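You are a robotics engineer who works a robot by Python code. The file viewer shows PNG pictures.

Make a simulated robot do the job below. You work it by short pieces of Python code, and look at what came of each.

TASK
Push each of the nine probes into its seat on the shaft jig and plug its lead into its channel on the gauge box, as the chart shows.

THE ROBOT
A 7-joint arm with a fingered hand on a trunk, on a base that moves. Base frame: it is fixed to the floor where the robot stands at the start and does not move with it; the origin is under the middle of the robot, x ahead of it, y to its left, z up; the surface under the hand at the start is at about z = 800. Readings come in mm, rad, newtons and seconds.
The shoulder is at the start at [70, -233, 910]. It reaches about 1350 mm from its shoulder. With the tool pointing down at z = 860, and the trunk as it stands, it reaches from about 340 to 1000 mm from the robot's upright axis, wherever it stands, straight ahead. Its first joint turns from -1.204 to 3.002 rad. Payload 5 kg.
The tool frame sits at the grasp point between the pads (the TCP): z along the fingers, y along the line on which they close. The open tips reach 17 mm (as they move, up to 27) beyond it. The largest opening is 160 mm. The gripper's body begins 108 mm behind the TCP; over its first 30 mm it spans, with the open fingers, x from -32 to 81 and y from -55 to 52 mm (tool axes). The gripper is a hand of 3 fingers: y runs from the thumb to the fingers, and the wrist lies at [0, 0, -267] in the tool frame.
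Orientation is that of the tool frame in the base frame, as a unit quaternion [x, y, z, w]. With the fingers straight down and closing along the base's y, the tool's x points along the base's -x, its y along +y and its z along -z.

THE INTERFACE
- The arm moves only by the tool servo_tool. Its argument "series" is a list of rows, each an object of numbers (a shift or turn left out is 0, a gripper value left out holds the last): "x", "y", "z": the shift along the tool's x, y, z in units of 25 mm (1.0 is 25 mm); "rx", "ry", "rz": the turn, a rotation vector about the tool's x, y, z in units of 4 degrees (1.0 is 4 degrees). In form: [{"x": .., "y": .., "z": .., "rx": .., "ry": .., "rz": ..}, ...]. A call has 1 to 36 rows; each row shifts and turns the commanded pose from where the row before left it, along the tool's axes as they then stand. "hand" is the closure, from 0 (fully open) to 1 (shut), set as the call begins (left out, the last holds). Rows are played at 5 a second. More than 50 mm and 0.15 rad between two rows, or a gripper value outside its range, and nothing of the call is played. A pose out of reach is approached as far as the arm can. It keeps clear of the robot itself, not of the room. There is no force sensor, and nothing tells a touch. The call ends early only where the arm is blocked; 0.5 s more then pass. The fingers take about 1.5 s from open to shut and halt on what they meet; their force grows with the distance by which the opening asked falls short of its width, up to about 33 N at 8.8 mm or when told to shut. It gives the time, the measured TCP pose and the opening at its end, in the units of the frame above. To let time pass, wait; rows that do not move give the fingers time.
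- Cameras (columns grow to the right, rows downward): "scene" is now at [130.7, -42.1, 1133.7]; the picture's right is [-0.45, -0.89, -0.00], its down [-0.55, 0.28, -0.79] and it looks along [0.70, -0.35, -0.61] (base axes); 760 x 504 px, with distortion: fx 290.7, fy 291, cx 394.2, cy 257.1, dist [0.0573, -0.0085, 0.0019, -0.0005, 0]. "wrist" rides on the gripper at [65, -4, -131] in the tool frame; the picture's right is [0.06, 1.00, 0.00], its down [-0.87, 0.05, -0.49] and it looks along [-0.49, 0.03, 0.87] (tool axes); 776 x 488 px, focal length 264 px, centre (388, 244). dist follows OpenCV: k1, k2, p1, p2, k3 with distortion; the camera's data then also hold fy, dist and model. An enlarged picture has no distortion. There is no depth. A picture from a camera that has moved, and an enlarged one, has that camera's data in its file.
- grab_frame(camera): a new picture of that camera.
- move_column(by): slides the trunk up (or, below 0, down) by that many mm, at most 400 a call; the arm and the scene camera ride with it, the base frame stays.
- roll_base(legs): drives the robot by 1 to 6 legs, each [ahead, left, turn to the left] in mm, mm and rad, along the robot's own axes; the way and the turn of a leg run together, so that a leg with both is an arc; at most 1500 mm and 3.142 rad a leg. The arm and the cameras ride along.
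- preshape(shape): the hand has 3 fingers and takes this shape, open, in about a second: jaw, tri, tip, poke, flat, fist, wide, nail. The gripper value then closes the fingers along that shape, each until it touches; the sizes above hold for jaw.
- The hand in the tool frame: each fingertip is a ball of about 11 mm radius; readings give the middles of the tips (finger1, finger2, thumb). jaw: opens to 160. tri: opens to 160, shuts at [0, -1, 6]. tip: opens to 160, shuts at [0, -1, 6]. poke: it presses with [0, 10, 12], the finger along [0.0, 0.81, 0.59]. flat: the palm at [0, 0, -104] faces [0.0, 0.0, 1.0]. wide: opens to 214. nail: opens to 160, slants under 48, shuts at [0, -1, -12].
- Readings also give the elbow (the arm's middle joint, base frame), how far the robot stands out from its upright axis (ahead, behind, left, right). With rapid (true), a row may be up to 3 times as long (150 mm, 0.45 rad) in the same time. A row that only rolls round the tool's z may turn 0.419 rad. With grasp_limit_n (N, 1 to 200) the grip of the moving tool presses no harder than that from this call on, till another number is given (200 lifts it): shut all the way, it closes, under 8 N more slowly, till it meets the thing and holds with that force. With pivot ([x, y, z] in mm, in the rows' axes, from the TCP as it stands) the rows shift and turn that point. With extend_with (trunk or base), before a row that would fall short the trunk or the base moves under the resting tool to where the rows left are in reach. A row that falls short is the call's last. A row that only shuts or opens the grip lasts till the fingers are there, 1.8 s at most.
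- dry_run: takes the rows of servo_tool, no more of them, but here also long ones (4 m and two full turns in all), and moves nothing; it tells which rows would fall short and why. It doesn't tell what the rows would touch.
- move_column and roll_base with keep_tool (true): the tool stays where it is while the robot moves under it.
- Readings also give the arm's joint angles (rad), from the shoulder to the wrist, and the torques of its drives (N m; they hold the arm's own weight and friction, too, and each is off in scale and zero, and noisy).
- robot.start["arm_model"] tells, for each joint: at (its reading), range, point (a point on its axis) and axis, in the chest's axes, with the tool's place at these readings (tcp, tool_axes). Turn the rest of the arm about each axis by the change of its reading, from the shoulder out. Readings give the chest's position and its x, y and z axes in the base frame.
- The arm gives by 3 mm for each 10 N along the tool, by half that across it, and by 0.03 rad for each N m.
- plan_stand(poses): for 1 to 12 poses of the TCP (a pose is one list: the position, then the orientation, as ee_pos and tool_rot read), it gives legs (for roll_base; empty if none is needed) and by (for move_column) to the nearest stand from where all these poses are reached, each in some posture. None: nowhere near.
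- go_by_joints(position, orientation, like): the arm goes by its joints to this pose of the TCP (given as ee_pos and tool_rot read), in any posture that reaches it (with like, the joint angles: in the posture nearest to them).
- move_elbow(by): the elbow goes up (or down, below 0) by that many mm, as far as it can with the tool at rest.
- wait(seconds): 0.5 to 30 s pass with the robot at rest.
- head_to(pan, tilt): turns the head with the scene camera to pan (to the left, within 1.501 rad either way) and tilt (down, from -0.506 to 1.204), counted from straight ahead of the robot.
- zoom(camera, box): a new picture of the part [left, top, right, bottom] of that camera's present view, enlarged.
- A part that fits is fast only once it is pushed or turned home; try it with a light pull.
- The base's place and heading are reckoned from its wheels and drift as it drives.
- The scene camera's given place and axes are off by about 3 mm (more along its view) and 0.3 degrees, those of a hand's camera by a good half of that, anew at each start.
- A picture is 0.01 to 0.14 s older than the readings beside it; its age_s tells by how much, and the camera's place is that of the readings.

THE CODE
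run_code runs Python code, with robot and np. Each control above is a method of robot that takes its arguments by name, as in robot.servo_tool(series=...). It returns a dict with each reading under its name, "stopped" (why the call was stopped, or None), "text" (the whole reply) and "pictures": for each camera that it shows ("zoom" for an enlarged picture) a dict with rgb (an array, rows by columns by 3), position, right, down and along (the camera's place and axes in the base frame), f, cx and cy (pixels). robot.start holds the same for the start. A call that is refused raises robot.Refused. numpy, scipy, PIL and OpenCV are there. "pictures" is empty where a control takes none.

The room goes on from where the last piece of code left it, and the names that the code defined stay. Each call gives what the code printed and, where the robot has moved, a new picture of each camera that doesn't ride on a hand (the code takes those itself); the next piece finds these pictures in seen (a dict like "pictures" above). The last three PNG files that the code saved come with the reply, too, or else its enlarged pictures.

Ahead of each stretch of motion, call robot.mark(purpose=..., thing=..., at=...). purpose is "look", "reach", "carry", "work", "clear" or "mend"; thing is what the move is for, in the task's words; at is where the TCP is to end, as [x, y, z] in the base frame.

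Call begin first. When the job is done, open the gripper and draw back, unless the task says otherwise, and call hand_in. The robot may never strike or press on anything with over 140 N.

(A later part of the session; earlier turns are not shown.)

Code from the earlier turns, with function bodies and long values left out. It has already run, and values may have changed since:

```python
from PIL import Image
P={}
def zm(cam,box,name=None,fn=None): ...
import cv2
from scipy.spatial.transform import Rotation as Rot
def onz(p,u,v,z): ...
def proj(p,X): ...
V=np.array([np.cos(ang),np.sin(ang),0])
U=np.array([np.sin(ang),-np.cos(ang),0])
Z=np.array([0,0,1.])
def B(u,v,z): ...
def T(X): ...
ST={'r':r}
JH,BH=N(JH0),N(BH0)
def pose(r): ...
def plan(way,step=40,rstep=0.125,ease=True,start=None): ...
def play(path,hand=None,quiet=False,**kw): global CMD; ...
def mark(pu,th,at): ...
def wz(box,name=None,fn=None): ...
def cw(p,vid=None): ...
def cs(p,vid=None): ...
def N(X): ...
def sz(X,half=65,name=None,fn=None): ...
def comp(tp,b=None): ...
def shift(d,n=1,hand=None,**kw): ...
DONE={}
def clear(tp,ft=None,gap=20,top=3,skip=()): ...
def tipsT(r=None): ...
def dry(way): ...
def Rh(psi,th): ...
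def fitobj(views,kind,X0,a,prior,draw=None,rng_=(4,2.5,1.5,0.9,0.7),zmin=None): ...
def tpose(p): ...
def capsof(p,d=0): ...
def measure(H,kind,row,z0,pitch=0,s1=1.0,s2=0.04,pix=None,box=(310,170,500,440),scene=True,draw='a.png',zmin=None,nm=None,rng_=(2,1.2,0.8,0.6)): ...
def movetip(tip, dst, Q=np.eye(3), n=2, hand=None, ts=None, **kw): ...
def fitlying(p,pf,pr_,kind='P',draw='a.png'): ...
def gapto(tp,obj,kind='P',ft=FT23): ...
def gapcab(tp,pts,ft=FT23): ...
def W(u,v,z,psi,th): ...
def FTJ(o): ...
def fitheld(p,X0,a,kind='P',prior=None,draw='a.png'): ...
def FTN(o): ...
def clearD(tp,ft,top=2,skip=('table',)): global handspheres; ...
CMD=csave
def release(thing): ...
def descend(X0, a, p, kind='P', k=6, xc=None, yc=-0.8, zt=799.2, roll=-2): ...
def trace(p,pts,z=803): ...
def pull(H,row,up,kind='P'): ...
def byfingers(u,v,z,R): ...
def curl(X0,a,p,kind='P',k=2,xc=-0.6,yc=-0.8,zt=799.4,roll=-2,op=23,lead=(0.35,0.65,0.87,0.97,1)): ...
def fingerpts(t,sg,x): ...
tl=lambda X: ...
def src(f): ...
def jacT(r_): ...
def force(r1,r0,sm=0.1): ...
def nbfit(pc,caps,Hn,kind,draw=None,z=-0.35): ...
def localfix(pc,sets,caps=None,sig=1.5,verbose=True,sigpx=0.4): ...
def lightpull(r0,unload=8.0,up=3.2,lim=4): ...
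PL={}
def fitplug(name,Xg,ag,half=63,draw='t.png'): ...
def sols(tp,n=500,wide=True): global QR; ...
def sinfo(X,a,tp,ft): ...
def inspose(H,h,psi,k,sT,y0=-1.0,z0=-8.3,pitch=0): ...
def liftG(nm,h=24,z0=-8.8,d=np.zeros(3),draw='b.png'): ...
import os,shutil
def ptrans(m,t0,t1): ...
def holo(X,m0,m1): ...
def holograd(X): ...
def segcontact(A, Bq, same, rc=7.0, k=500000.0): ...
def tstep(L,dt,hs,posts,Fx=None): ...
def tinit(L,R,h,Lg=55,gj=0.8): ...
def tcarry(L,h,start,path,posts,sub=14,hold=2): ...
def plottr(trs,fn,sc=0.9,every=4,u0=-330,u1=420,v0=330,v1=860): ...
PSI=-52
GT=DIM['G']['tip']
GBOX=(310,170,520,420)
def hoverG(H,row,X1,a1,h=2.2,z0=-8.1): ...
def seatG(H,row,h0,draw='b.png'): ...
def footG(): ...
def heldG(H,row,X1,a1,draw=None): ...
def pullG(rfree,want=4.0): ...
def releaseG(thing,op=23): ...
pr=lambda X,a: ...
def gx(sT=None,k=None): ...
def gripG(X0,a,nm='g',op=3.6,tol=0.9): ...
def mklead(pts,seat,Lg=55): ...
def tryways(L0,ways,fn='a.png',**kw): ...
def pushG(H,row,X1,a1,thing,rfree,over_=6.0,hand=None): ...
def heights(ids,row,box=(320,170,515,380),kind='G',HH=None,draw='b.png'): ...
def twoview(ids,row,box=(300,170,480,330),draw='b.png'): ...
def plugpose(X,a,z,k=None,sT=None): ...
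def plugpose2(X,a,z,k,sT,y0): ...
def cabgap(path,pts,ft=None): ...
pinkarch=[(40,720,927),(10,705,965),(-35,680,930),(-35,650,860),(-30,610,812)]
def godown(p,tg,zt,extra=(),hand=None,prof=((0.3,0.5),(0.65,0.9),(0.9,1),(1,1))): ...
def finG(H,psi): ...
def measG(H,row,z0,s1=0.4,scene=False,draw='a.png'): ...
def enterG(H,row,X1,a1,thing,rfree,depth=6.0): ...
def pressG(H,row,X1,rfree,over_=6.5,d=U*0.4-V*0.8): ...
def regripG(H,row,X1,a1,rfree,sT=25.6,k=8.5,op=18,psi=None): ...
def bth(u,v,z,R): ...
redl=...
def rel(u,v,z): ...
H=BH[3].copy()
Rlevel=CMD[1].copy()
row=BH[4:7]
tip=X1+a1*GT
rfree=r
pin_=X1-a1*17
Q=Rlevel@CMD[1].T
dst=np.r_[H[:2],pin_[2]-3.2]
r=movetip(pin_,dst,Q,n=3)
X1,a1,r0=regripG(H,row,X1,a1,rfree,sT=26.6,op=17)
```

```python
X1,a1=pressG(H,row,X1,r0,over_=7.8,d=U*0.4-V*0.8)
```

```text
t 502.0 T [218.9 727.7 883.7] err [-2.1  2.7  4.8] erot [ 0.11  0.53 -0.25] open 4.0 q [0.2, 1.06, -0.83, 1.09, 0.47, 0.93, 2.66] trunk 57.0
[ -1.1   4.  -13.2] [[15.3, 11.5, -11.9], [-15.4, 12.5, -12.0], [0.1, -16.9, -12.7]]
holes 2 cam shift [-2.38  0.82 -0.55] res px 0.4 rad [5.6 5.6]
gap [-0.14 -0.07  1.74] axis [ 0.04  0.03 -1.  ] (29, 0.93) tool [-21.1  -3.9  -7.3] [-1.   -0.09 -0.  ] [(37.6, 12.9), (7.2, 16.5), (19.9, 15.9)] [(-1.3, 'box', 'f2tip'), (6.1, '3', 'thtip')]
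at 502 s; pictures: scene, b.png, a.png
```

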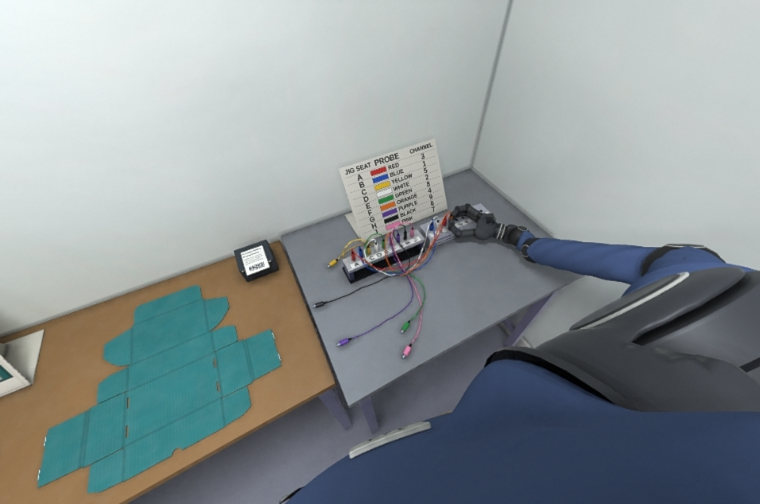

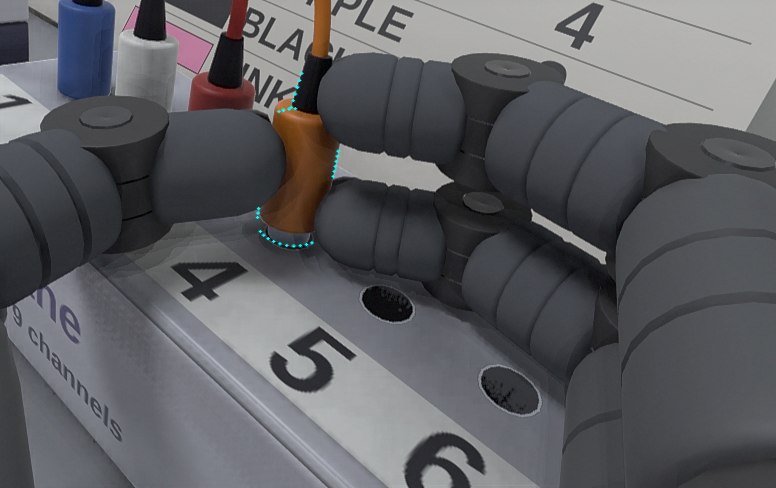

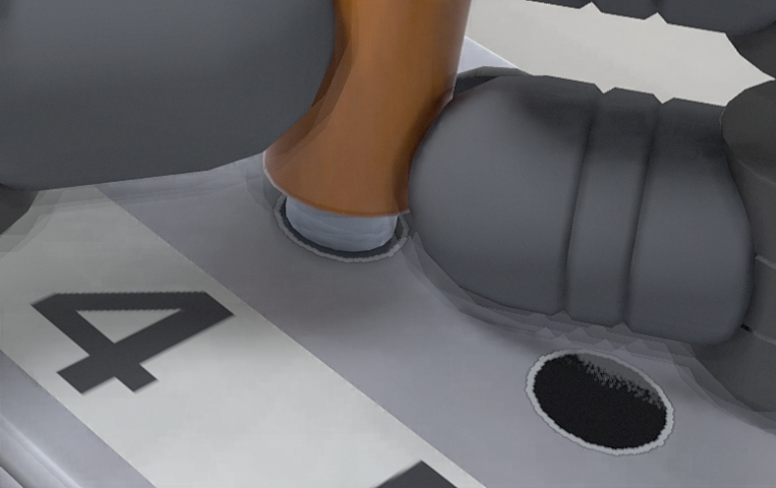

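```python
X1,a1=heldG(H,row,H+Z*5.0,a1)
def regripG(H,row,X1,a1,rfree,sT=25.6,k=8.5,op=18,psi=None,z0=-11.0,y0=-0.5):
    psi=PSI if psi is None else psi
    F=max(-force(ST['r'],rfree)[0][2],0);gap=X1[2]-H[2];tg=inspose(H,gap,psi,k,sT,y0=y0,z0=z0);pt,Rt=ST['tp'];p0,R_=CMD
    un=F/2.7;d=tg[0]-pt+Z*un;Rn=tg[1]@Rt.T@R_;print('regrip',T(d).round(1),np.degrees(T(Rot.from_matrix(tg[1]@Rt.T).as_rotvec())).round(1),clearD(tg,FTN(op)),clearD((tg[0]-Z*(gap+0.5),tg[1]),FTN(6),top=3))
    path=[(p0+Z*un*0.8,R_)]*2+plan([(p0+d,Rn)],step=5,rstep=0.05,ease=False,start=(p0+Z*un*0.8,R_))
    r=play(path,hand=1-op/160);X1,a1=heldG(H,row,X1,a1,'b.png');return X1,a1,r
assert 4<X1[2]-H[2]<6
X1,a1,r0=regripG(H,row,X1,a1,r0,sT=25.4,op=17,psi=-50.5,y0=0.2)
```

```text
holes 2 cam shift [-2.38  0.82 -0.56] res px 0.4 rad [5.6 5.6]
gap [-0.27 -0.15  5.32] axis [ 0.04  0.02 -1.  ] (30, 0.83) tool [-17.5  -3.5  -7.3] [-0.99 -0.11 -0.01] [(34.2, 12.4), (3.8, 16.4), (16.0, 16.2)] [(-1.4, 'box', 'f2tip'), (6.1, '3', 'thtip')]
regrip [-3.1  2.2 12.4] [ 0.1 -0.1  1.7] [(2.4, '3', 'thtip'), (7.3, 'box', 'palm')] [(0.9, 'box', 'f2tip'), (3.5, '3', 'thtip'), (29.2, '2', 'thd')]
t 503.1 T [215.9 730.2 890.7] err [-2.   3.1 -0.6] erot [ 0.09  0.45 -0.32] open 16.8 q [0.21, 1.07, -0.84, 1.1, 0.46, 0.95, 2.65] trunk 57.0
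holes 2 cam shift [-1.16  0.14 -1.35] res px 0.22 rad [5.57 5.7 ]
gap [-0.32  0.13  4.77] axis [ 0.04 -0.02 -1.  ] (69, 0.8) tool [-24.6  -3.3 -10.3] [-0.99 -0.14 -0.04] [(42.2, 17.6), (12.4, 20.9), (22.8, 20.2)] [(3.1, '3', 'thtip'), (6.4, 'box', 'f2tip')]
at 503 s; pictures: scene, b.png
```

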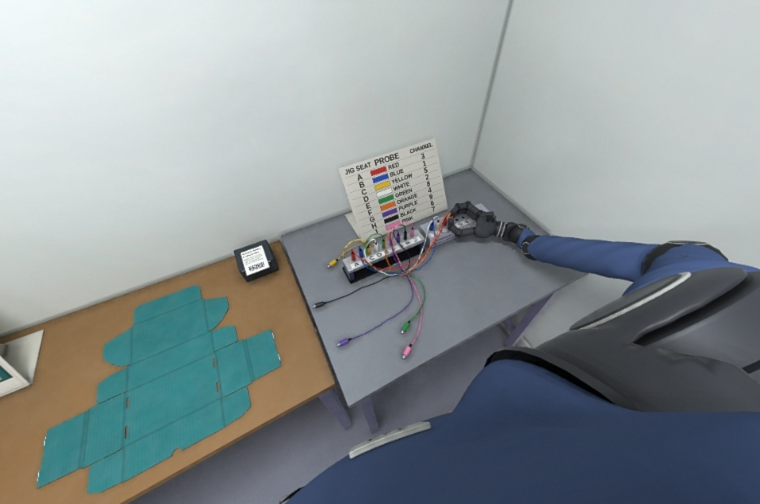

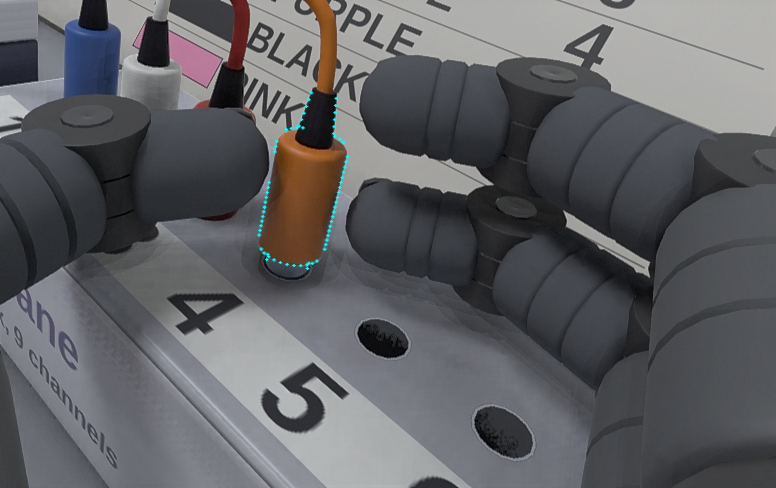

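```python
r=robot.servo_tool(series=[{}],hand=1.0,grasp_limit_n=200);ST['r']=r;print(r['clock'],r['opening'],r['fingertips'],force(r,r0)[0])
X1,a1=heldG(H,row,X1,a1,'b.png')
```

```text
504.0 8.2 [[15.0, 12.4, -13.3], [-15.4, 14.0, -12.3], [-0.1, -16.5, -13.2]] [ 0.8  1.3 -0.1]
holes 2 cam shift [-1.14  0.69 -0.33] res px 0.05 rad [5.59 5.62]
gap [-0.06  0.09  5.2 ] axis [ 0.01 -0.01 -1.  ] (41, 0.78) tool [-25.1  -3.3 -11.1] [-0.99 -0.15 -0.01] [(42.0, 9.9), (12.2, 15.7), (22.7, 17.0)] [(3.2, '3', 'thtip'), (6.3, 'box', 'f2tip')]
at 504 s; pictures: scene, b.png
```

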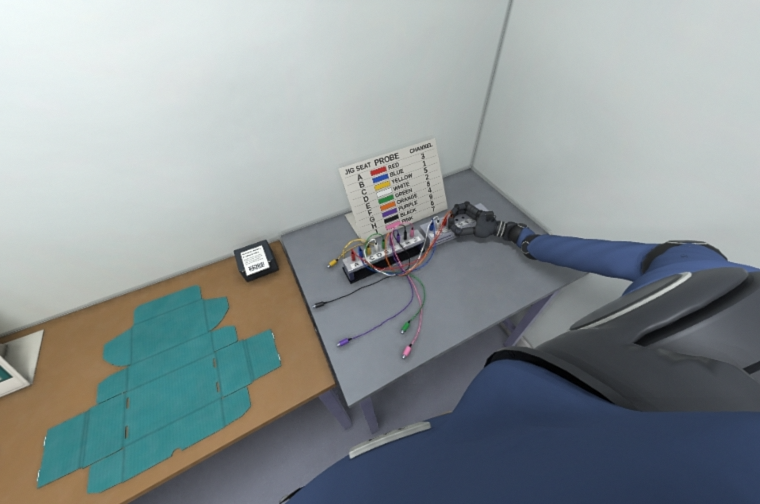

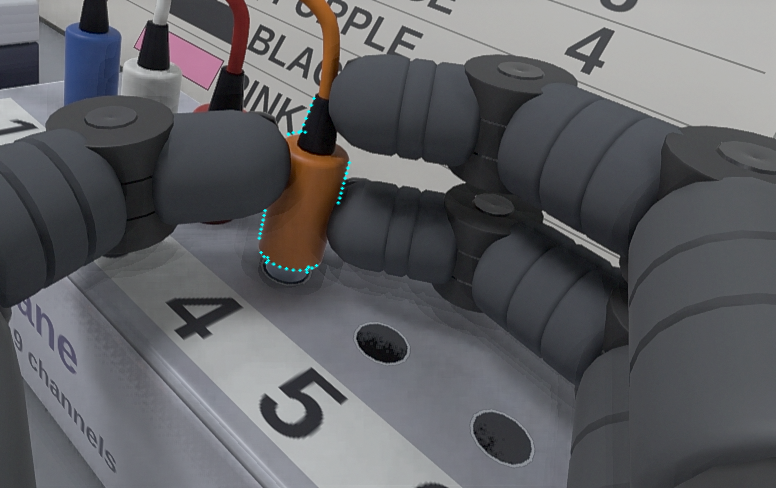

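```python
def footfit(H,row,guess,draw='b.png'):
    # try several heights, keep the best match
    best=None;p=wz((325,170,515,380));pc,dw=localfix(cw(p),[(row,5.65)],capsof(p),sig=1.5);caps=capsof(p,dw);pt,Rt=tpose(p);pt=pt+dw
    pr=lambda X,a:np.r_[(X-a*(X[2]-H[2])/a[2]-H)[:2]/0.3,a[:2]/0.05];res=[]
    for g_ in guess:
        X_,a_,q=fitobj([(pc,caps)],'G',H+Z*g_,-Z,pr,None,rng_=(2.0,1.3,0.9,0.6),zmin=H[2]-1.0);M,e=ST['res'];res.append((float((M[0][6]*(np.abs(e)<1.5)).sum()),X_,a_,q))
    print([(round(s_,1),round(float(X_[2]-H[2]),1)) for s_,X_,a_,q in res]);s_,X1,a1,q=max(res,key=lambda t:t[0]);ST['tp']=(pt,Rt);ft=ST['r']['fingertips']
    print('gap',T(X1-H).round(2),'axis',T(a1).round(3),q,'tool',(Rt.T@(X1-pt)).round(1),(Rt.T@a1).round(3),sinfo(X1,a1,(pt,Rt),ft),clearD((pt,Rt),ft));footG();return X1,a1
p0,R_=CMD;d=U*0.4-V*0.7
r=play([(p0+d*t-Z*z_,R_) for t,z_ in ((0.3,2.5),(0.6,5.2),(0.9,8),(1,10.5))]);print(force(r,r0)[0],r['fingertips'])
X1,a1=footfit(H,row,(0,2.5,5))
```

```text
t 505.2 T [216.  728.8 885.4] err [-2.2  2.3  4.6] erot [ 0.12  0.56 -0.38] open 6.5 q [0.22, 1.05, -0.84, 1.08, 0.45, 0.96, 2.65] trunk 57.0
[  1.6   5.6 -14.1] [[15.0, 12.4, -13.3], [-15.4, 14.0, -12.3], [0.2, -15.1, -14.0]]
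holes 2 cam shift [-2.15  0.68  0.75] res px 0.18 rad [5.46 5.53]
[(24.3, 0.3), (24.3, 0.3), (14.4, 3.3)]
gap [0.05 0.09 0.29] axis [-0.01 -0.02 -1.  ] (34, 0.71) tool [-24.8  -3.4 -10.5] [-0.99 -0.17 -0.01] [(41.8, 9.6), (12.1, 15.7), (22.7, 16.1)] [(1.0, 'box', 'f2tip'), (5.0, '3', 'thtip')]
at 505 s; pictures: scene, a.png
```

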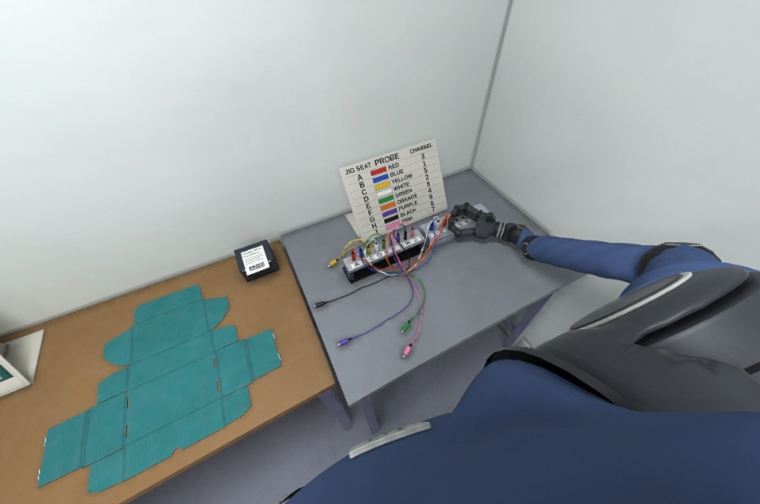

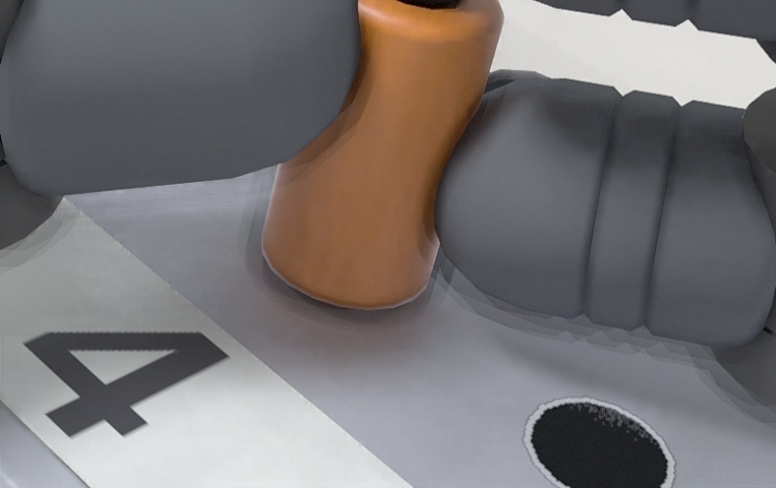

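```python
p0,R_=CMD
r=play([(p0-V*0.3-Z*1.8,R_),(p0-V*0.5-Z*3.4,R_)]);print(force(r,r0)[0],r['fingertips'])
X1,a1=footfit(H,row,(-0.5,0.5))
```

```text
t 505.8 T [216.  728.6 884.9] err [-2.2  2.7  7.5] erot [ 0.16  0.49 -0.3 ] open 6.5 q [0.22, 1.05, -0.84, 1.07, 0.45, 0.96, 2.65] trunk 57.0
[  1.8   9.8 -24.2] [[15.0, 12.4, -13.3], [-15.4, 14.0, -12.3], [0.2, -15.1, -14.0]]
holes 2 cam shift [-2.24  0.34  0.91] res px 0.14 rad [5.46 5.51]
[(25.3, 0.1), (25.3, 0.1)]
gap [0.01 0.06 0.14] axis [ 0.   -0.01 -1.  ] (35, 0.71) tool [-24.7  -3.1 -10.3] [-0.99 -0.16 -0.01] [(41.6, 9.7), (11.9, 15.6), (22.7, 16.3)] [(0.8, 'box', 'f2tip'), (5.2, '3', 'thtip')]
at 506 s; pictures: scene, a.png
```

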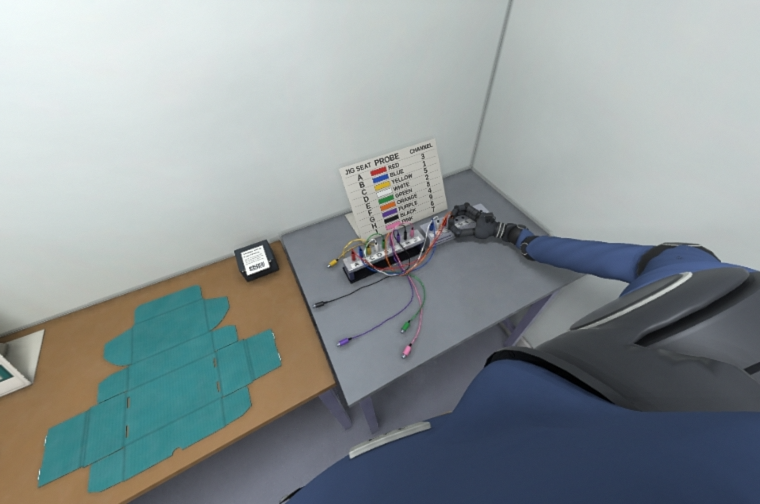

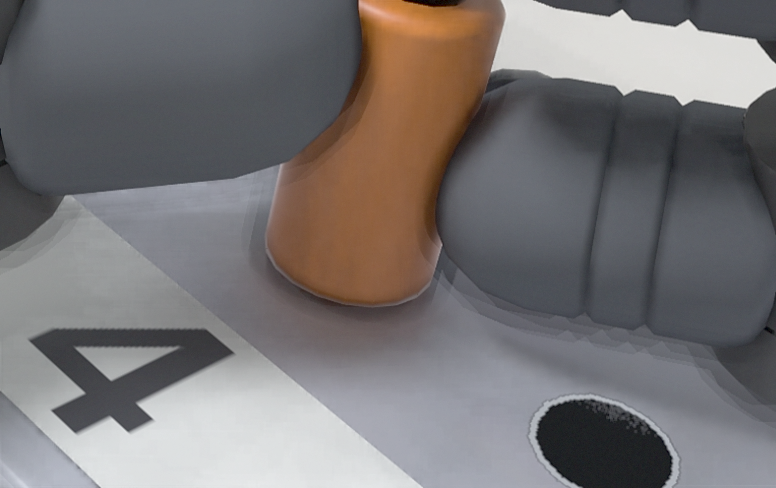

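```python
def pullG(rfree,want=4.3):
    F=-force(ST['r'],rfree)[0][2];up=(F+want)/2.62;p0,R_=CMD
    r=play([(p0+Z*up*0.6,R_),(p0+Z*up,R_)]);f=force(r,rfree)[0];print('pull',f)
    if f[2]<1.8: r=shift(Z*(want-f[2])/3.0);f=force(r,rfree)[0];print('pull',f)
    return f
g0=X1[2]-H[2];f=pullG(r0);X1,a1=footfit(H,row,(0,))
if X1[2]-H[2]<g0+0.35:
    DONE['4']=(H.copy(),'G');r=releaseG('plug of the orange lead',op=21)
    heights([0,1,2,3],row,box=(290,175,480,345),draw='b.png')
pa=zm('scene',[310,205,430,300],'all8');Image.fromarray(cv2.resize(pa['rgb'],None,fx=1.6,fy=1.6,interpolation=cv2.INTER_CUBIC)).save('c.png')
```

```text
t 506.6 T [216.1 728.4 885.9] err [-2.2  2.5 -2.4] erot [-0.17  0.59 -0.41] open 6.7 q [0.21, 1.06, -0.83, 1.09, 0.44, 0.96, 2.65] trunk 57.0
pull [1.3 0.8 3.5]
holes 2 cam shift [-0.9   0.62 -0.02] res px 0.14 rad [5.51 5.59]
[(29.0, 0.2)]
gap [0.04 0.08 0.2 ] axis [-0.01 -0.01 -1.  ] (34, 0.74) tool [-25.4  -3.2 -10.1] [-0.99 -0.16 -0.01] [(42.3, 9.7), (12.5, 15.6), (23.4, 16.3)] [(1.4, 'box', 'f2tip'), (5.4, '3', 'thtip')]
t 508.7 T [239.9 697.8 908.1] err [-2.7  1.1 -0.2] erot [ 0.04  0.52 -0.24] open 21.5 q [0.13, 1.12, -0.77, 1.14, 0.48, 0.96, 2.68] trunk 57.0
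holes 2 cam shift [-1.3   0.54 -0.25] res px 0.08 rad [5.65 5.67]
1 [-0.02 -0.01 -0.8 ] [-0.   -0.01 -1.  ] (51, 0.94) {'ring1': 0.0, 'sec0': -0.19, 'sec2': 0.05}
2 [-0.   -0.   -0.33] [-0. -0. -1.] (35, 0.94) {'ring1': -0.08, 'sec0': -0.15, 'sec2': 0.13}
3 [ 0.02  0.01 -1.06] [-0.01 -0.01 -1.  ] (22, 0.73) {'ring1': 0.04, 'sec2': 0.16}
4 [ 0.01  0.02 -0.35] [-0.01 -0.01 -1.  ] (70, 0.77) {'ring0': -0.37, 'ring1': 0.09, 'sec0': -0.22, 'sec2': 0.13}
at 509 s; pictures: scene, a.png, b.png, c.png
```

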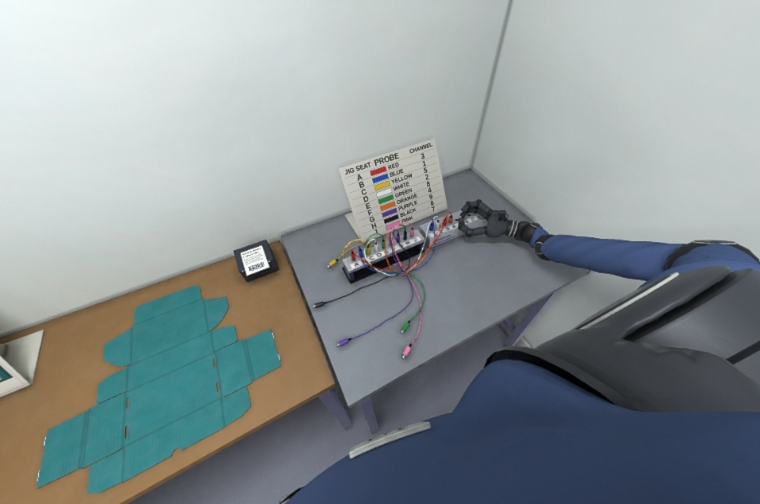

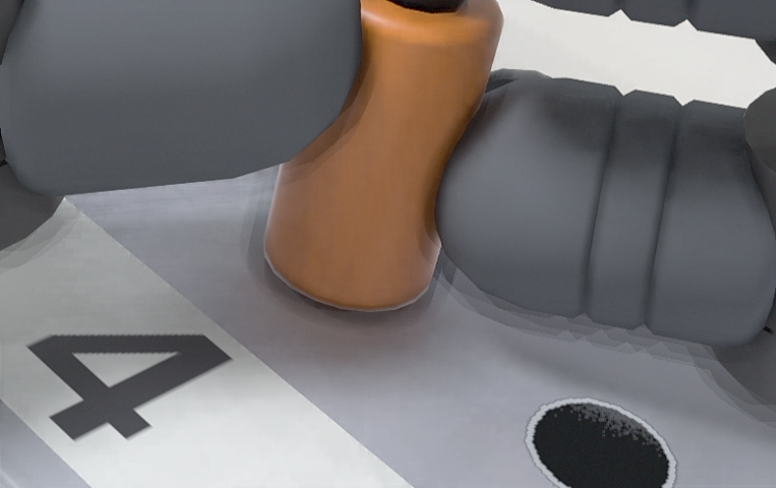

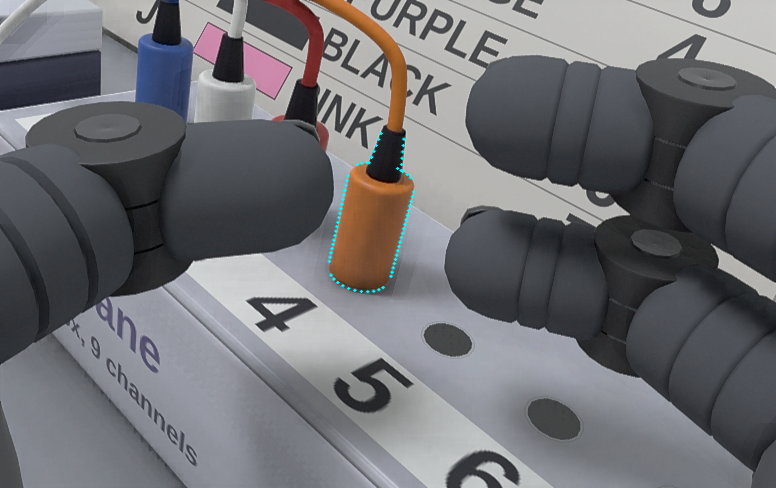

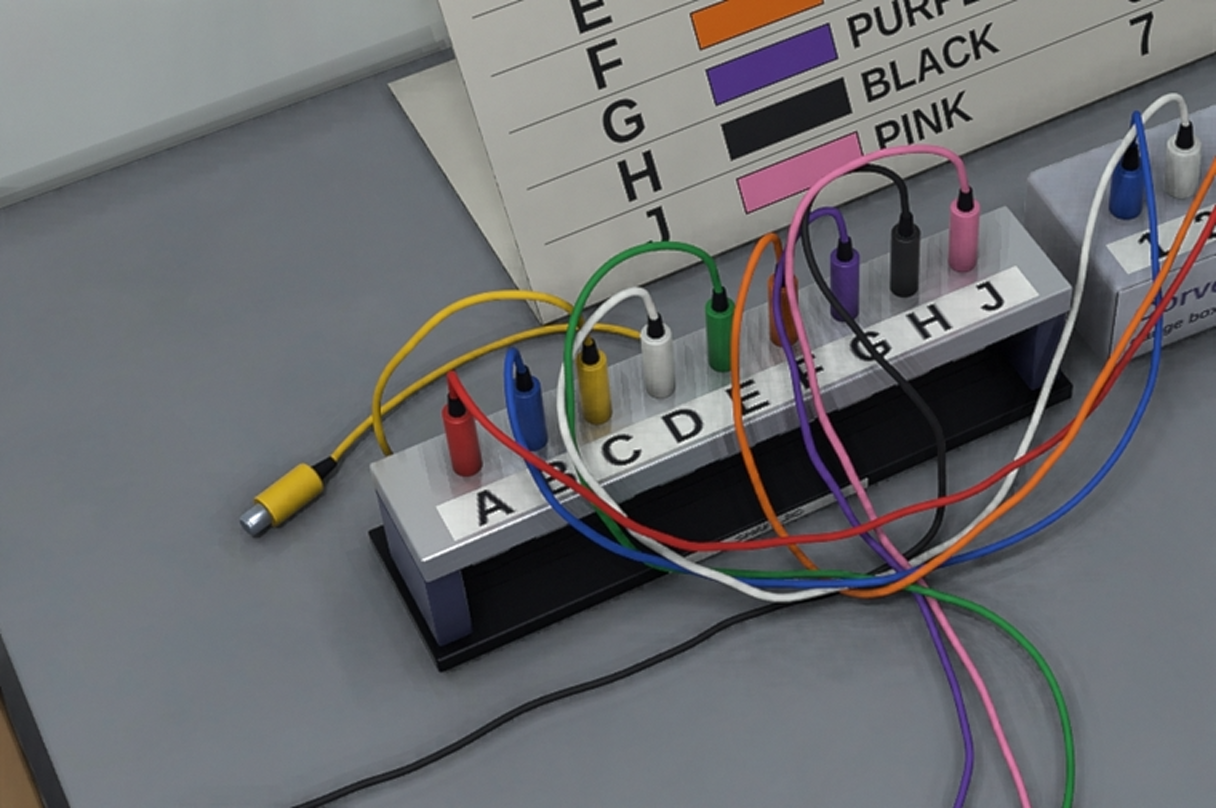

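```python
p=wz((290,175,480,345));pc,dw=localfix(cw(p),[(BH[4:9],5.65)],capsof(p),sig=1.5);caps=capsof(p,dw);sp=sz(BH[2]+Z*10,63);sl,ds=localfix(cs(sp,'s2'),[(BH[4:9],5.5)],caps,sig=0.3)
for i in range(4):
    Hh=BH[i];pr=lambda X,a:np.r_[(X-Hh)[:2]/0.5,a[:2]/0.04]
    X_,a_,q=fitobj([(pc,caps),(sl,caps)],'G',Hh-Z*0.5,-Z,pr,'t%d.png'%i,rng_=(1.5,1.0,0.8,0.6),zmin=Hh[2]-1.5);print(i+1,T(X_-Hh).round(2),T(a_).round(3),'top',T(X_-a_*35-Hh).round(2),q)
uv_=proj(cs(sp,'s2'),BH[2]+Z*12)[0].astype(int)
for i in range(4): os.remove('t%d.png'%i)
im=cv2.resize(sp['rgb'][uv_[1]-75:uv_[1]+65,uv_[0]-110:uv_[0]+90],(1200,840),interpolation=cv2.INTER_CUBIC).copy()
for i in range(5):
    for s_,r_ in ((0,8),(28.8,8),(41,2.5)):
        an=np.linspace(0,2*np.pi,25);C=BH[i]+Z*(s_-0.5)+np.outer(np.cos(an),U)*r_+np.outer(np.sin(an),V)*r_
        for x,y in (proj(sl,C)-[uv_[0]-110,uv_[1]-75]+0.5)*6-0.5: cv2.circle(im,(int(round(x)),int(round(y))),1,(0,255,0),-1)
Image.fromarray(im).save('a.png')
```

```text
holes 2 cam shift [-1.31  0.54 -0.25] res px 0.08 rad [5.65 5.67]
holes 2 cam shift [ 0.07 -0.13 -0.04] res px 0.19 rad [5.42 5.42]
1 [ 0.28 -0.19 -0.64] [ 0.01 -0.01 -1.  ] top [-0.14  0.34 34.36] (121, 0.64)
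2 [-0.4   0.18 -1.24] [ 0.02 -0.03 -1.  ] top [-1.09  1.25 33.74] (104, 0.78)
3 [-0.22  0.4  -1.07] [-0.01 -0.01 -1.  ] top [-0.05  0.87 33.92] (94, 0.64)
4 [-0.2   0.37 -0.54] [ 0.02 -0.05 -1.  ] top [-0.76  2.06 34.42] (140, 0.73)
at 509 s; pictures: a.png
```

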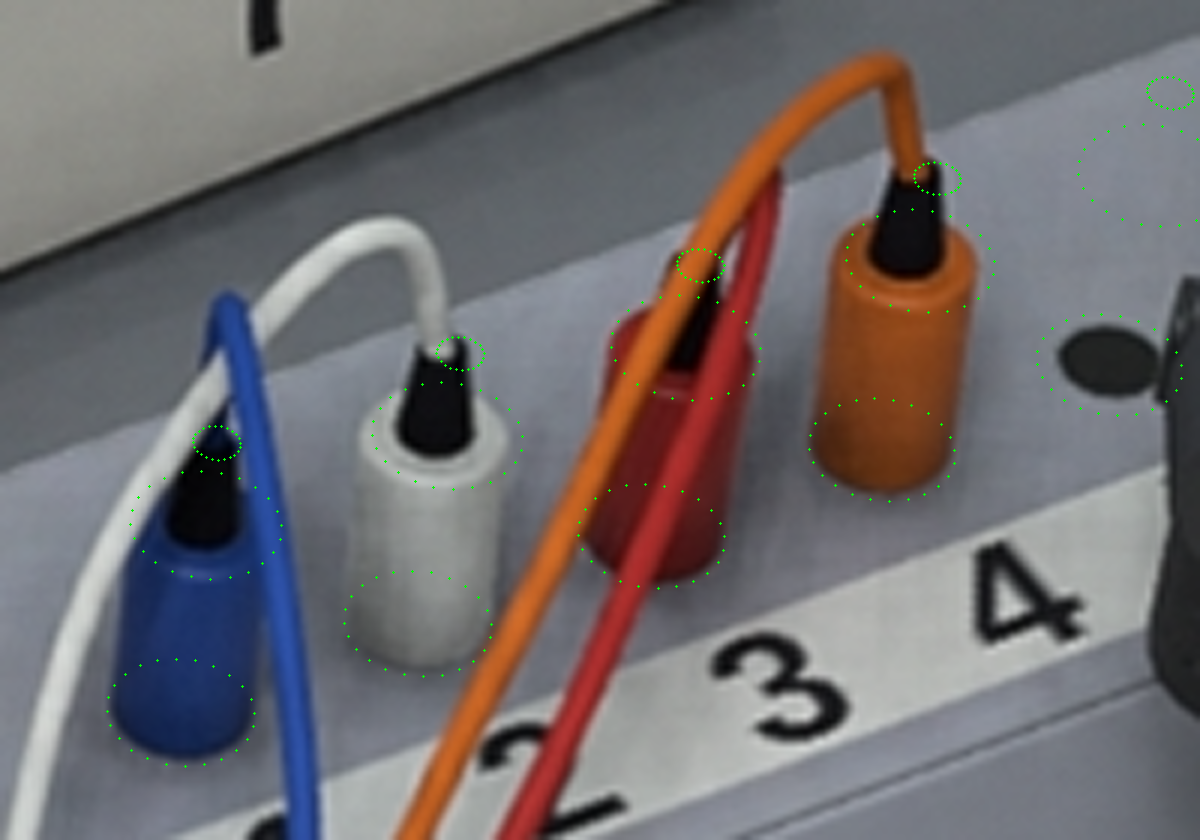

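```python
_=fitplug('yellow',*PL['yellow']);os.remove('t.png');Xg,ag=PL['yellow'];Cy=Xg-ag*14.4
p8=P['all8'];s8=cs(p8,'s2')
yl=trace(p8,[(x/1.6,y/1.6) for x,y in [(335,458),(380,415),(440,372),(500,340),(570,327),(640,333)]]);print(yl.round().tolist())
# the arch: assume a vertical plane from probe C
def onvplane(pc,px,A,az):
    d=onz(pc,*px,800)-np.array(pc['position']);o=np.array(pc['position']);n=np.cross(np.cos(np.radians(az))*U+np.sin(np.radians(az))*V,Z);return T(o+d*((A-o)@n)/(d@n))
for az in (165,150,135):
    print(az,[onvplane(s8,(x/1.6,y/1.6),JH[2],az).round().tolist() for x,y in [(570,305),(510,294),(440,315),(390,368),(377,415),(386,452)]])
def pl(C,yw):
    a_=np.cos(np.radians(yw))*U+np.sin(np.radians(yw))*V;return C+a_*14.4,a_
SK=9.5;STT=25.5
for du,dv,yw in ((0,0,198),(0,30,170),(0,45,170),(0,45,180),(0,60,180),(-10,40,175),(5,50,165)):
    g=plugpose(*pl(Cy+U*du+V*dv,yw),798.8);print(du,dv,yw,clearD(g,FTN(23),top=3))
```

```text
yellow centre [-261.5  800.4  808.3] yaw -162.2 (90, 0.62) {'ring0': -0.46, 'ring1': -0.3, 'ring2': 0.1, 'sec0': -0.39, 'sec1': -0.01, 'sec2': 0.05}
[[-235.0, 813.0, 803.0], [-207.0, 827.0, 803.0], [-172.0, 837.0, 803.0], [-139.0, 841.0, 803.0], [-107.0, 832.0, 803.0], [-79.0, 812.0, 803.0]]
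165 [[-145.0, 723.0, 949.0], [-168.0, 729.0, 962.0], [-195.0, 736.0, 957.0], [-218.0, 742.0, 931.0], [-227.0, 745.0, 904.0], [-227.0, 745.0, 879.0]]
150 [[-145.0, 724.0, 947.0], [-165.0, 736.0, 953.0], [-191.0, 751.0, 940.0], [-213.0, 763.0, 906.0], [-221.0, 768.0, 875.0], [-221.0, 768.0, 849.0]]
135 [[-144.0, 726.0, 945.0], [-163.0, 744.0, 944.0], [-186.0, 768.0, 921.0], [-207.0, 788.0, 877.0], [-215.0, 796.0, 841.0], [-215.0, 796.0, 814.0]]
0 0 198 [(-14.6, 'jig', 'f2k2'), (11.9, 'A', 'f1k2'), (29.3, 'B', 'f1k2')]
0 30 170 [(5.1, 'jig', 'f1k2'), (35.0, 'A', 'f1k2'), (58.3, 'B', 'f1k2')]
0 45 170 [(20.1, 'jig', 'f1k2'), (47.0, 'A', 'f1k2'), (64.9, 'chart', 'cam')]
0 45 180 [(25.6, 'jig', 'f1k2'), (46.6, 'A', 'f1k2'), (59.9, 'chart', 'cam')]
0 60 180 [(39.2, 'jig', 'f2k2'), (53.6, 'chart', 'cam'), (60.7, 'A', 'f1k2')]
-10 40 175 [(18.0, 'jig', 'f1k2'), (47.4, 'A', 'f1k2'), (69.0, 'B', 'f1k2')]
5 50 165 [(23.1, 'jig', 'f1k2'), (50.0, 'A', 'f1k2'), (62.0, 'chart', 'cam')]
at 509 s; pictures: 965_zoom.png
```

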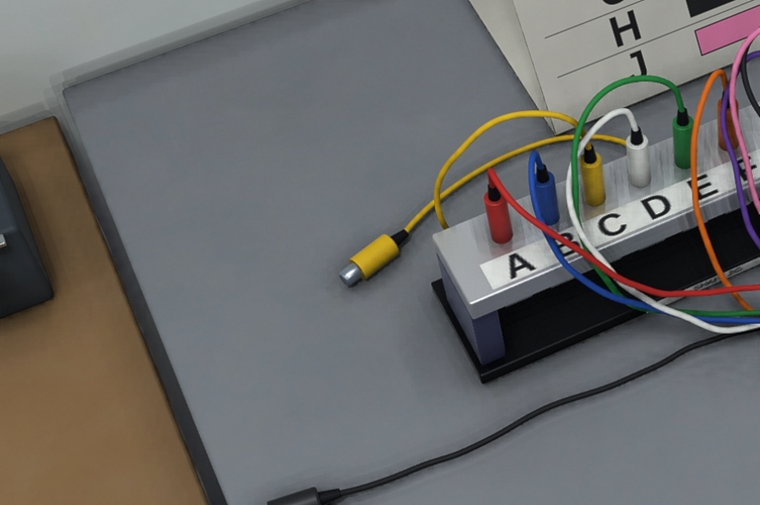

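```python
ftw=FTJ(112);R_=Rh(182,0);FM=np.array([0,67,6.])
def bfm(u,v,z,R): return B(u,v,z)-R@FM,R
yarch=[(-140,721,927),(-145,724,947),(-165,738,952),(-190,755,935),(-212,770,898),(-220,778,865),(-218,780,835),(-200,778,808)]
st=bfm(-254,775.5,816,R_);print(T(st[0]),clearD(st,ftw,top=3),gapto(st,PL['yellow'],'G',ftw),gapcab(st,yarch,ftw))
hv=bfm(-256,778,852,R_)
way=[W(240,645,945,-38,72),W(130,620,1030,10,35),W(-60,720,1070,85,8),W(-225,835,1030,155,0),(hv[0]+Z*70-U*8,Rh(177,0)),hv]
path=plan(way,rstep=0.143,step=42);print(len(path),dry(path))
greenarch=[(-80,721,927),(-100,712,965),(-135,695,950),(-160,680,880)];orarch=[(222,720,901),(200,705,945),(150,680,915),(80,650,860)]
n1=20
for nm_,c in (('red',redl),('pink',pinkarch),('green',greenarch),('yel',yarch),('or',orarch)): print(nm_,min(cabgap(path[:n1],c,FTN(22))),min(cabgap(path[n1:],c,ftw)))
print(min(clear(x,FTN(22),top=1)[0] for x in path[2:n1]),min(clear(x,ftw,top=1)[0] for x in path[n1:]),T(path[n1][0]))
```

```text
[-256.34  842.46  822.  ] [(4.0, 'jig', 'f1tip'), (42.7, 'A', 'f1k2'), (64.7, 'B', 'f1k2')] (4.2, 'f2tip') (5.4, 'f1m')
35 every row is in reach
fingertips at the last pose, as now bent (base frame): [[862.0, -51.0, 873.0], [871.0, -23.0, 873.0], [908.0, -51.0, 874.0]]
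red 56.7 51.5
pink 92.5 86.7
green 109.8 91.6
yel 142.0 8.0
or 40.2 196.7
(55.9, 'box', 'f2tip') (16.8, 'jig', 'f1k1') [ -61.46  720.88 1070.  ]
at 509 s; pictures: scene
```

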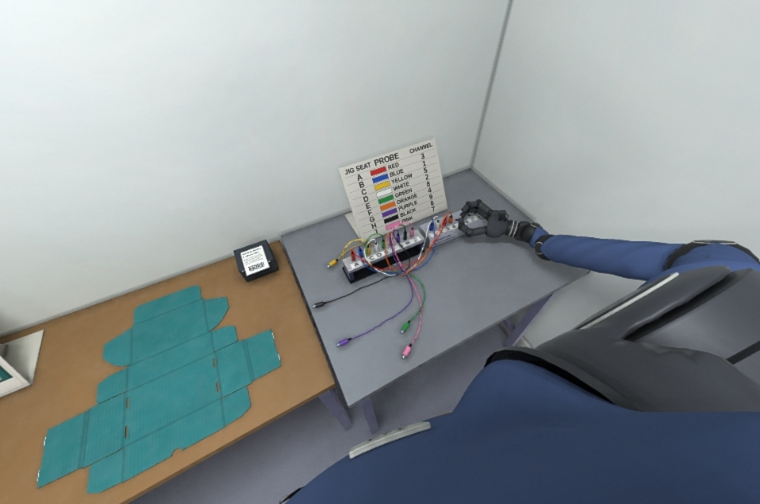

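```python
hv=bfm(-261,779,852,R_)
way=[W(240,645,945,-38,72),W(130,620,1025,10,35),W(-60,720,1060,85,8),W(-235,835,1025,155,0),(hv[0]+Z*70-U*12,Rh(177,0)),hv]
path=plan(way,rstep=0.143,step=42);print(len(path),dry(path),min(cabgap(path[n1:],yarch,ftw)))
mark('reach','plug of the yellow lead',st[0])
r=play(path[:n1],quiet=True);r=play(path[n1:],hand=1-112/160);print(tipsT(r))
p=wz((300,30,700,400),'hov');Xg,ag=fitheld(p,Xg,ag,'G')
im=np.array(Image.open('a.png'))
for x,y in proj(cw(p),np.array([B(*q_) for q_ in yarch])): cv2.circle(im,(int(x),int(y)),4,(255,0,0),1)
Image.fromarray(im).save('a.png')
```

```text
35 every row is in reach
fingertips at the last pose, as now bent (base frame): [[864.0, -47.0, 873.0], [873.0, -19.0, 873.0], [911.0, -47.0, 874.0]] 12.8
t 517.0 T [-265.1  848.1  860.6] err [-1.8  2.1  2.6] erot [-0.06  0.32 -0.24] open 110.3 q [1.55, 0.35, -2.19, 1.3, -0.96, 0.14, -0.61] trunk 57.0
[[-248.2, 782.8, 853.9], [-278.4, 781.8, 855.5], [-267.5, 914.3, 855.1]]
centre in tool [ 1.8  45.81 52.68] [-0.96  0.28  0.01] tcp [-264.7  847.4  860.9] (89, 0.63) {'ring0': -0.07, 'ring1': 0.43, 'ring2': -0.29, 'sec0': -0.23, 'sec1': -0.51, 'sec2': -0.25}
at 517 s; pictures: scene, a.png
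```

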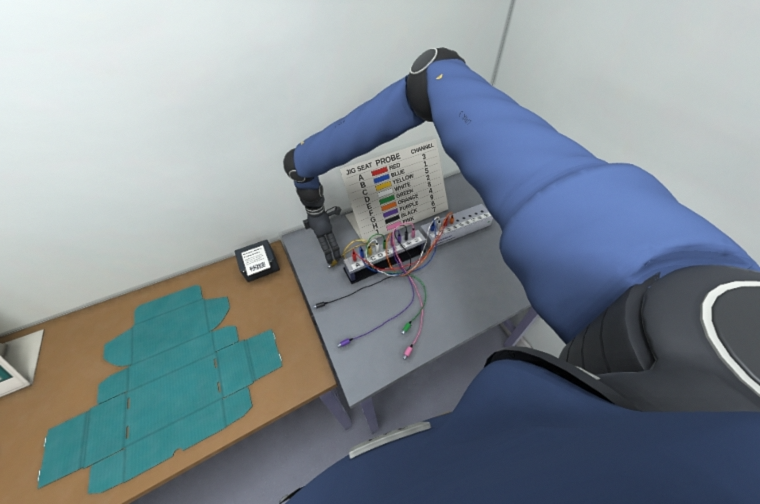

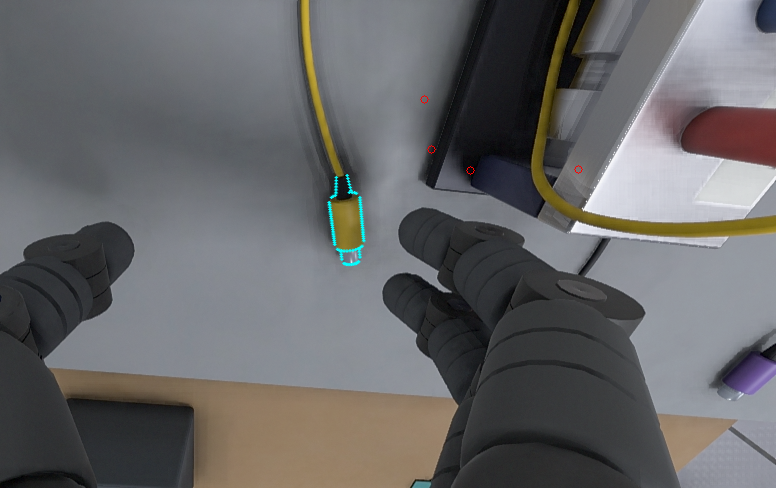

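```python
pt,Rt=tpose(p);fm_=T((pt+pose(ST['r'])[0])/2+Rt@np.array([0,66,6.2]));print(fm_,T(Xg-ag*14.4))
p0,R_=CMD
def rel(u,v,z): return (p0+B(u,v,z)-B(*fm_),R_)
mark('work','sweep the yellow plug clear of the jig',rel(-257,828,816)[0])
r=play([rel(-260,779,844),rel(-257,776.5,828),rel(-256,776,818),rel(-256,783,816),rel(-256,795,816),rel(-256.5,808,816),rel(-257,821,816),rel(-257,828,816),rel(-257,825,822)])
p=wz((340,110,640,330),'ya');Image.fromarray(p['rgb']).save('b.png');print(tipsT(r))
```

```text
[-262.87  781.81  854.56] [-261.79  801.71  808.22]
t 519.8 T [-259.4  892.8  828.6] err [-1.9  3.7  3.2] erot [-0.06  0.32 -0.24] open 110.3 q [1.49, 0.28, -2.2, 1.09, -0.94, 0.21, -0.71] trunk 57.0
[[-242.5, 827.5, 821.9], [-272.4, 825.8, 823.6], [-261.8, 959.0, 823.1]]
at 520 s; pictures: scene, b.png
```

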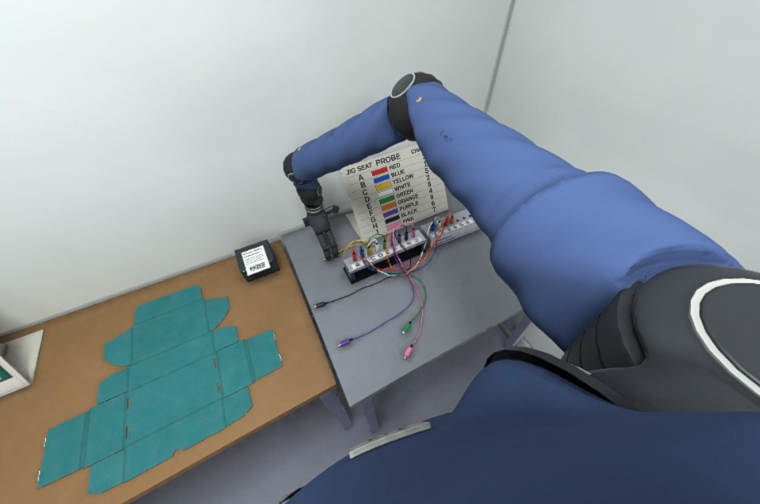

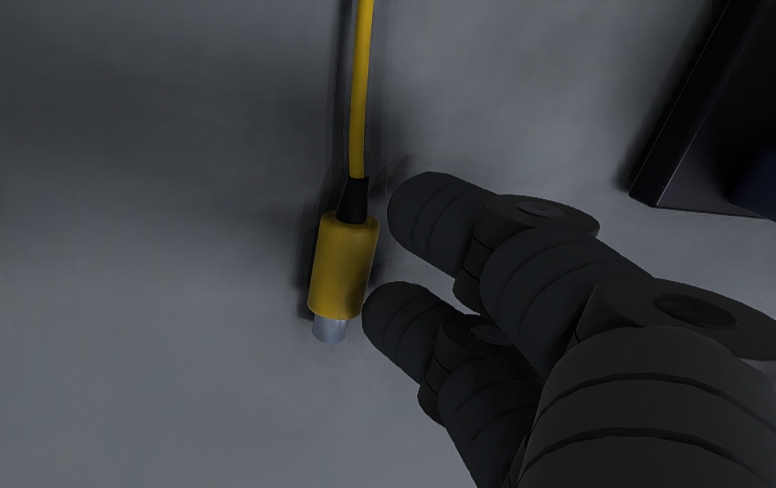

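```python
Xg,ag=fitlying(p,(335,312),(350,222),'G',draw='b.png')
g=plugpose(Xg,ag,798.8);hv=plugpose(Xg,ag,829);yarch=[(-140,721,927),(-145,723,948),(-167,732,958),(-194,741,951),(-216,749,922),(-225,753,893),(-224,754,866),(-205,756,840)]
print(clearD(g,FTN(23)),[gapcab(x,yarch) for x in (g,hv)])
pt,Rt=tpose(p);tc=comp(hv,(pt-CMD[0],Rt@CMD[1].T));p0,R_=CMD;rv=Rot.from_matrix(tc[1]@R_.T).as_rotvec();d=tc[0]-p0
path=[(p0+np.r_[d[:2]*u,z_],Rot.from_rotvec(rv*w).as_matrix()@R_) for u,w,z_ in ((0.15,0.1,11),(0.35,0.3,13),(0.58,0.55,12),(0.8,0.78,9),(0.95,0.93,5),(1,1,d[2]))]
print(np.degrees(T(rv)),T(d))
mark('reach','plug of the yellow lead',g[0])
r=play(path[:1],quiet=True);r=play(path[1:],hand=1-23/160);print(r['fingertips'])
p=wz((290,150,520,350),'hov');Xg,ag=fitheld(p,Xg,ag,'G')
```

```text
front [-279.5  838.1  808.3] centre [-265.2  839.2  808.3] yaw -175.9 (80, 0.91) {'ring0': -0.13, 'ring1': 0.22, 'ring2': 0.01, 'sec0': -0.02, 'sec1': -0.1, 'sec2': -0.2}
[(20.2, 'jig', 'f2k2'), (43.1, 'A', 'f1k2')] [(11.2, 'f1k2'), (12.0, 'f1k2')]
[-1.95 -0.6  11.71] [  5.47 -52.23  -0.09]
t 522.8 T [-254.2  839.9  826.1] err [-2.2  3.   0.7] erot [0.22 0.38 0.02] open 22.9 q [1.51, 0.35, -2.19, 1.25, -0.96, 0.14, -0.85] trunk 57.0
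[[14.6, 19.9, -11.4], [-15.0, 19.6, -12.0], [0.2, -23.2, -13.9]]
centre in tool [-11.04  -2.61  18.77] [-0.99 -0.17 -0.01] tcp [-253.5  839.   827.2] (88, 1.0) {'ring0': 0.0, 'ring1': -0.0, 'ring2': 0.04, 'sec0': 0.0, 'sec1': 0.04, 'sec2': -0.13}
at 523 s; pictures: scene, b.png, a.png
```

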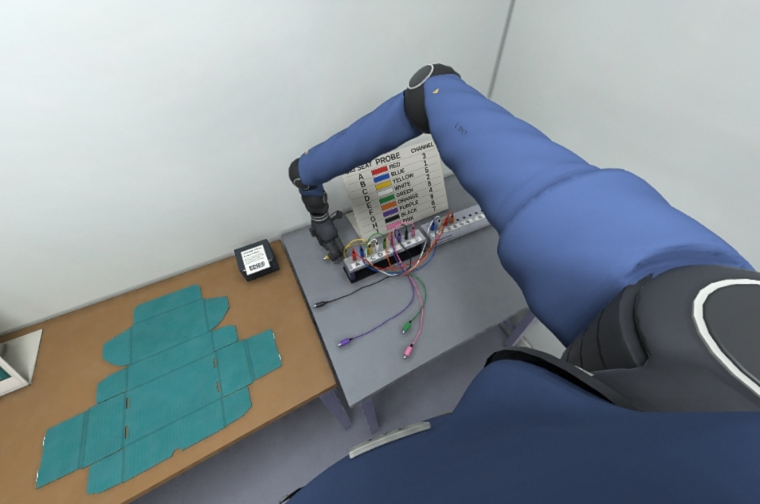

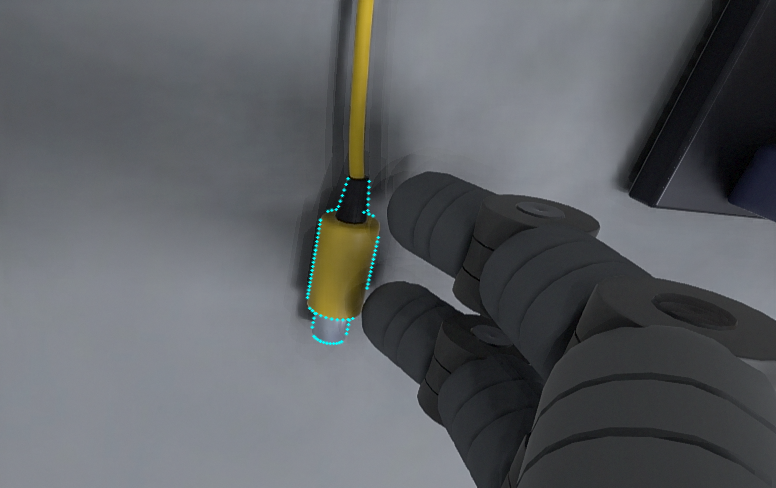

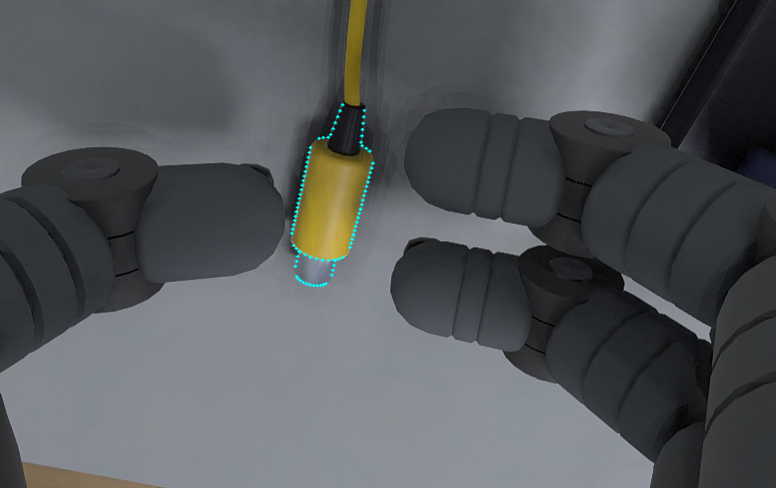

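```python
SK=9.5;STT=25.3
r=descend(Xg,ag,p,'G',k=SK,xc=gx()[0],yc=gx()[1],zt=799.1)
Xg,ag=gripG(Xg,ag,'ye',op=3.2)
if -0.25<ST['h'][1][1]<-0.07:
    mark('carry','plug of the yellow lead to channel 5',BH[4]+Z*45);Xg,ag=liftG('ye',z0=-8.5,d=U*2)
pw=robot.grab_frame(camera='wrist')['pictures']['wrist'];Image.fromarray(np.clip((pw['rgb']/255.)**0.7*270,0,255).astype(np.uint8)).save('c.png');P['ylw']=pw
```

```text
descend [ -0.3   0.3 -27.5] [-0.2  0.1 -0.1]
t 524.1 T [-254.2  840.3  800.7] err [-1.9  3.1  2.9] erot [0.26 0.41 0.14] open 22.1 q [1.47, 0.33, -2.19, 1.2, -0.95, 0.14, -0.87] trunk 57.0
centre in tool [-9.84 -0.72 -9.3 ] [-0.99 -0.17 -0.  ] tcp [-254.   840.4  798.9] (88, 0.93) {'ring0': -0.02, 'ring1': 0.55, 'ring2': -0.18, 'sec0': -0.09, 'sec1': 0.01, 'sec2': -0.12}
t 525.9 T [-253.8  840.6  800.3] err [-2.3  3.2  3.7] erot [0.36 0.36 0.14] open 7.2 q [1.47, 0.33, -2.19, 1.2, -0.95, 0.14, -0.87] trunk 57.0
[0.9 0.2 0. ] -1.2 [[14.5, 13.4, -12.1], [-15.4, 14.0, -11.6], [0.1, -16.4, -14.1]] [ 0.2 -0.4  0.3]
centre in tool [-11.09  -0.66  -9.76] [-0.99 -0.15 -0.  ] tcp [-254.3  840.4  798.5] (56, 0.89) {'ring0': -0.06, 'ring1': 0.15, 'ring2': 0.08, 'sec0': -0.07, 'sec1': -0.03}
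s,r of tips [(41.8, 10.4), (12.3, 15.2), (23.1, 17.8)]
t 527.2 T [-250.9  841.   823.3] err [-1.4  3.6  2.7] erot [0.36 0.36 0.14] open 6.2 q [1.5, 0.35, -2.18, 1.24, -0.97, 0.14, -0.86] trunk 57.0
[[14.5, 13.4, -12.1], [-14.9, 14.2, -10.4], [0.1, -16.4, -14.1]]
centre in tool [-11.61  -0.97  -8.28] [-0.99 -0.15 -0.01] (55, 0.98) {'ring0': -0.09, 'ring1': 0.27, 'ring2': 0.07, 'sec0': -0.16, 'sec1': 0.03} px [332.5 269.6]
[(42.3, 11.2), (13.3, 15.6), (23.7, 18.0)]
at 527 s; pictures: scene, a.png, b.png, c.png
```

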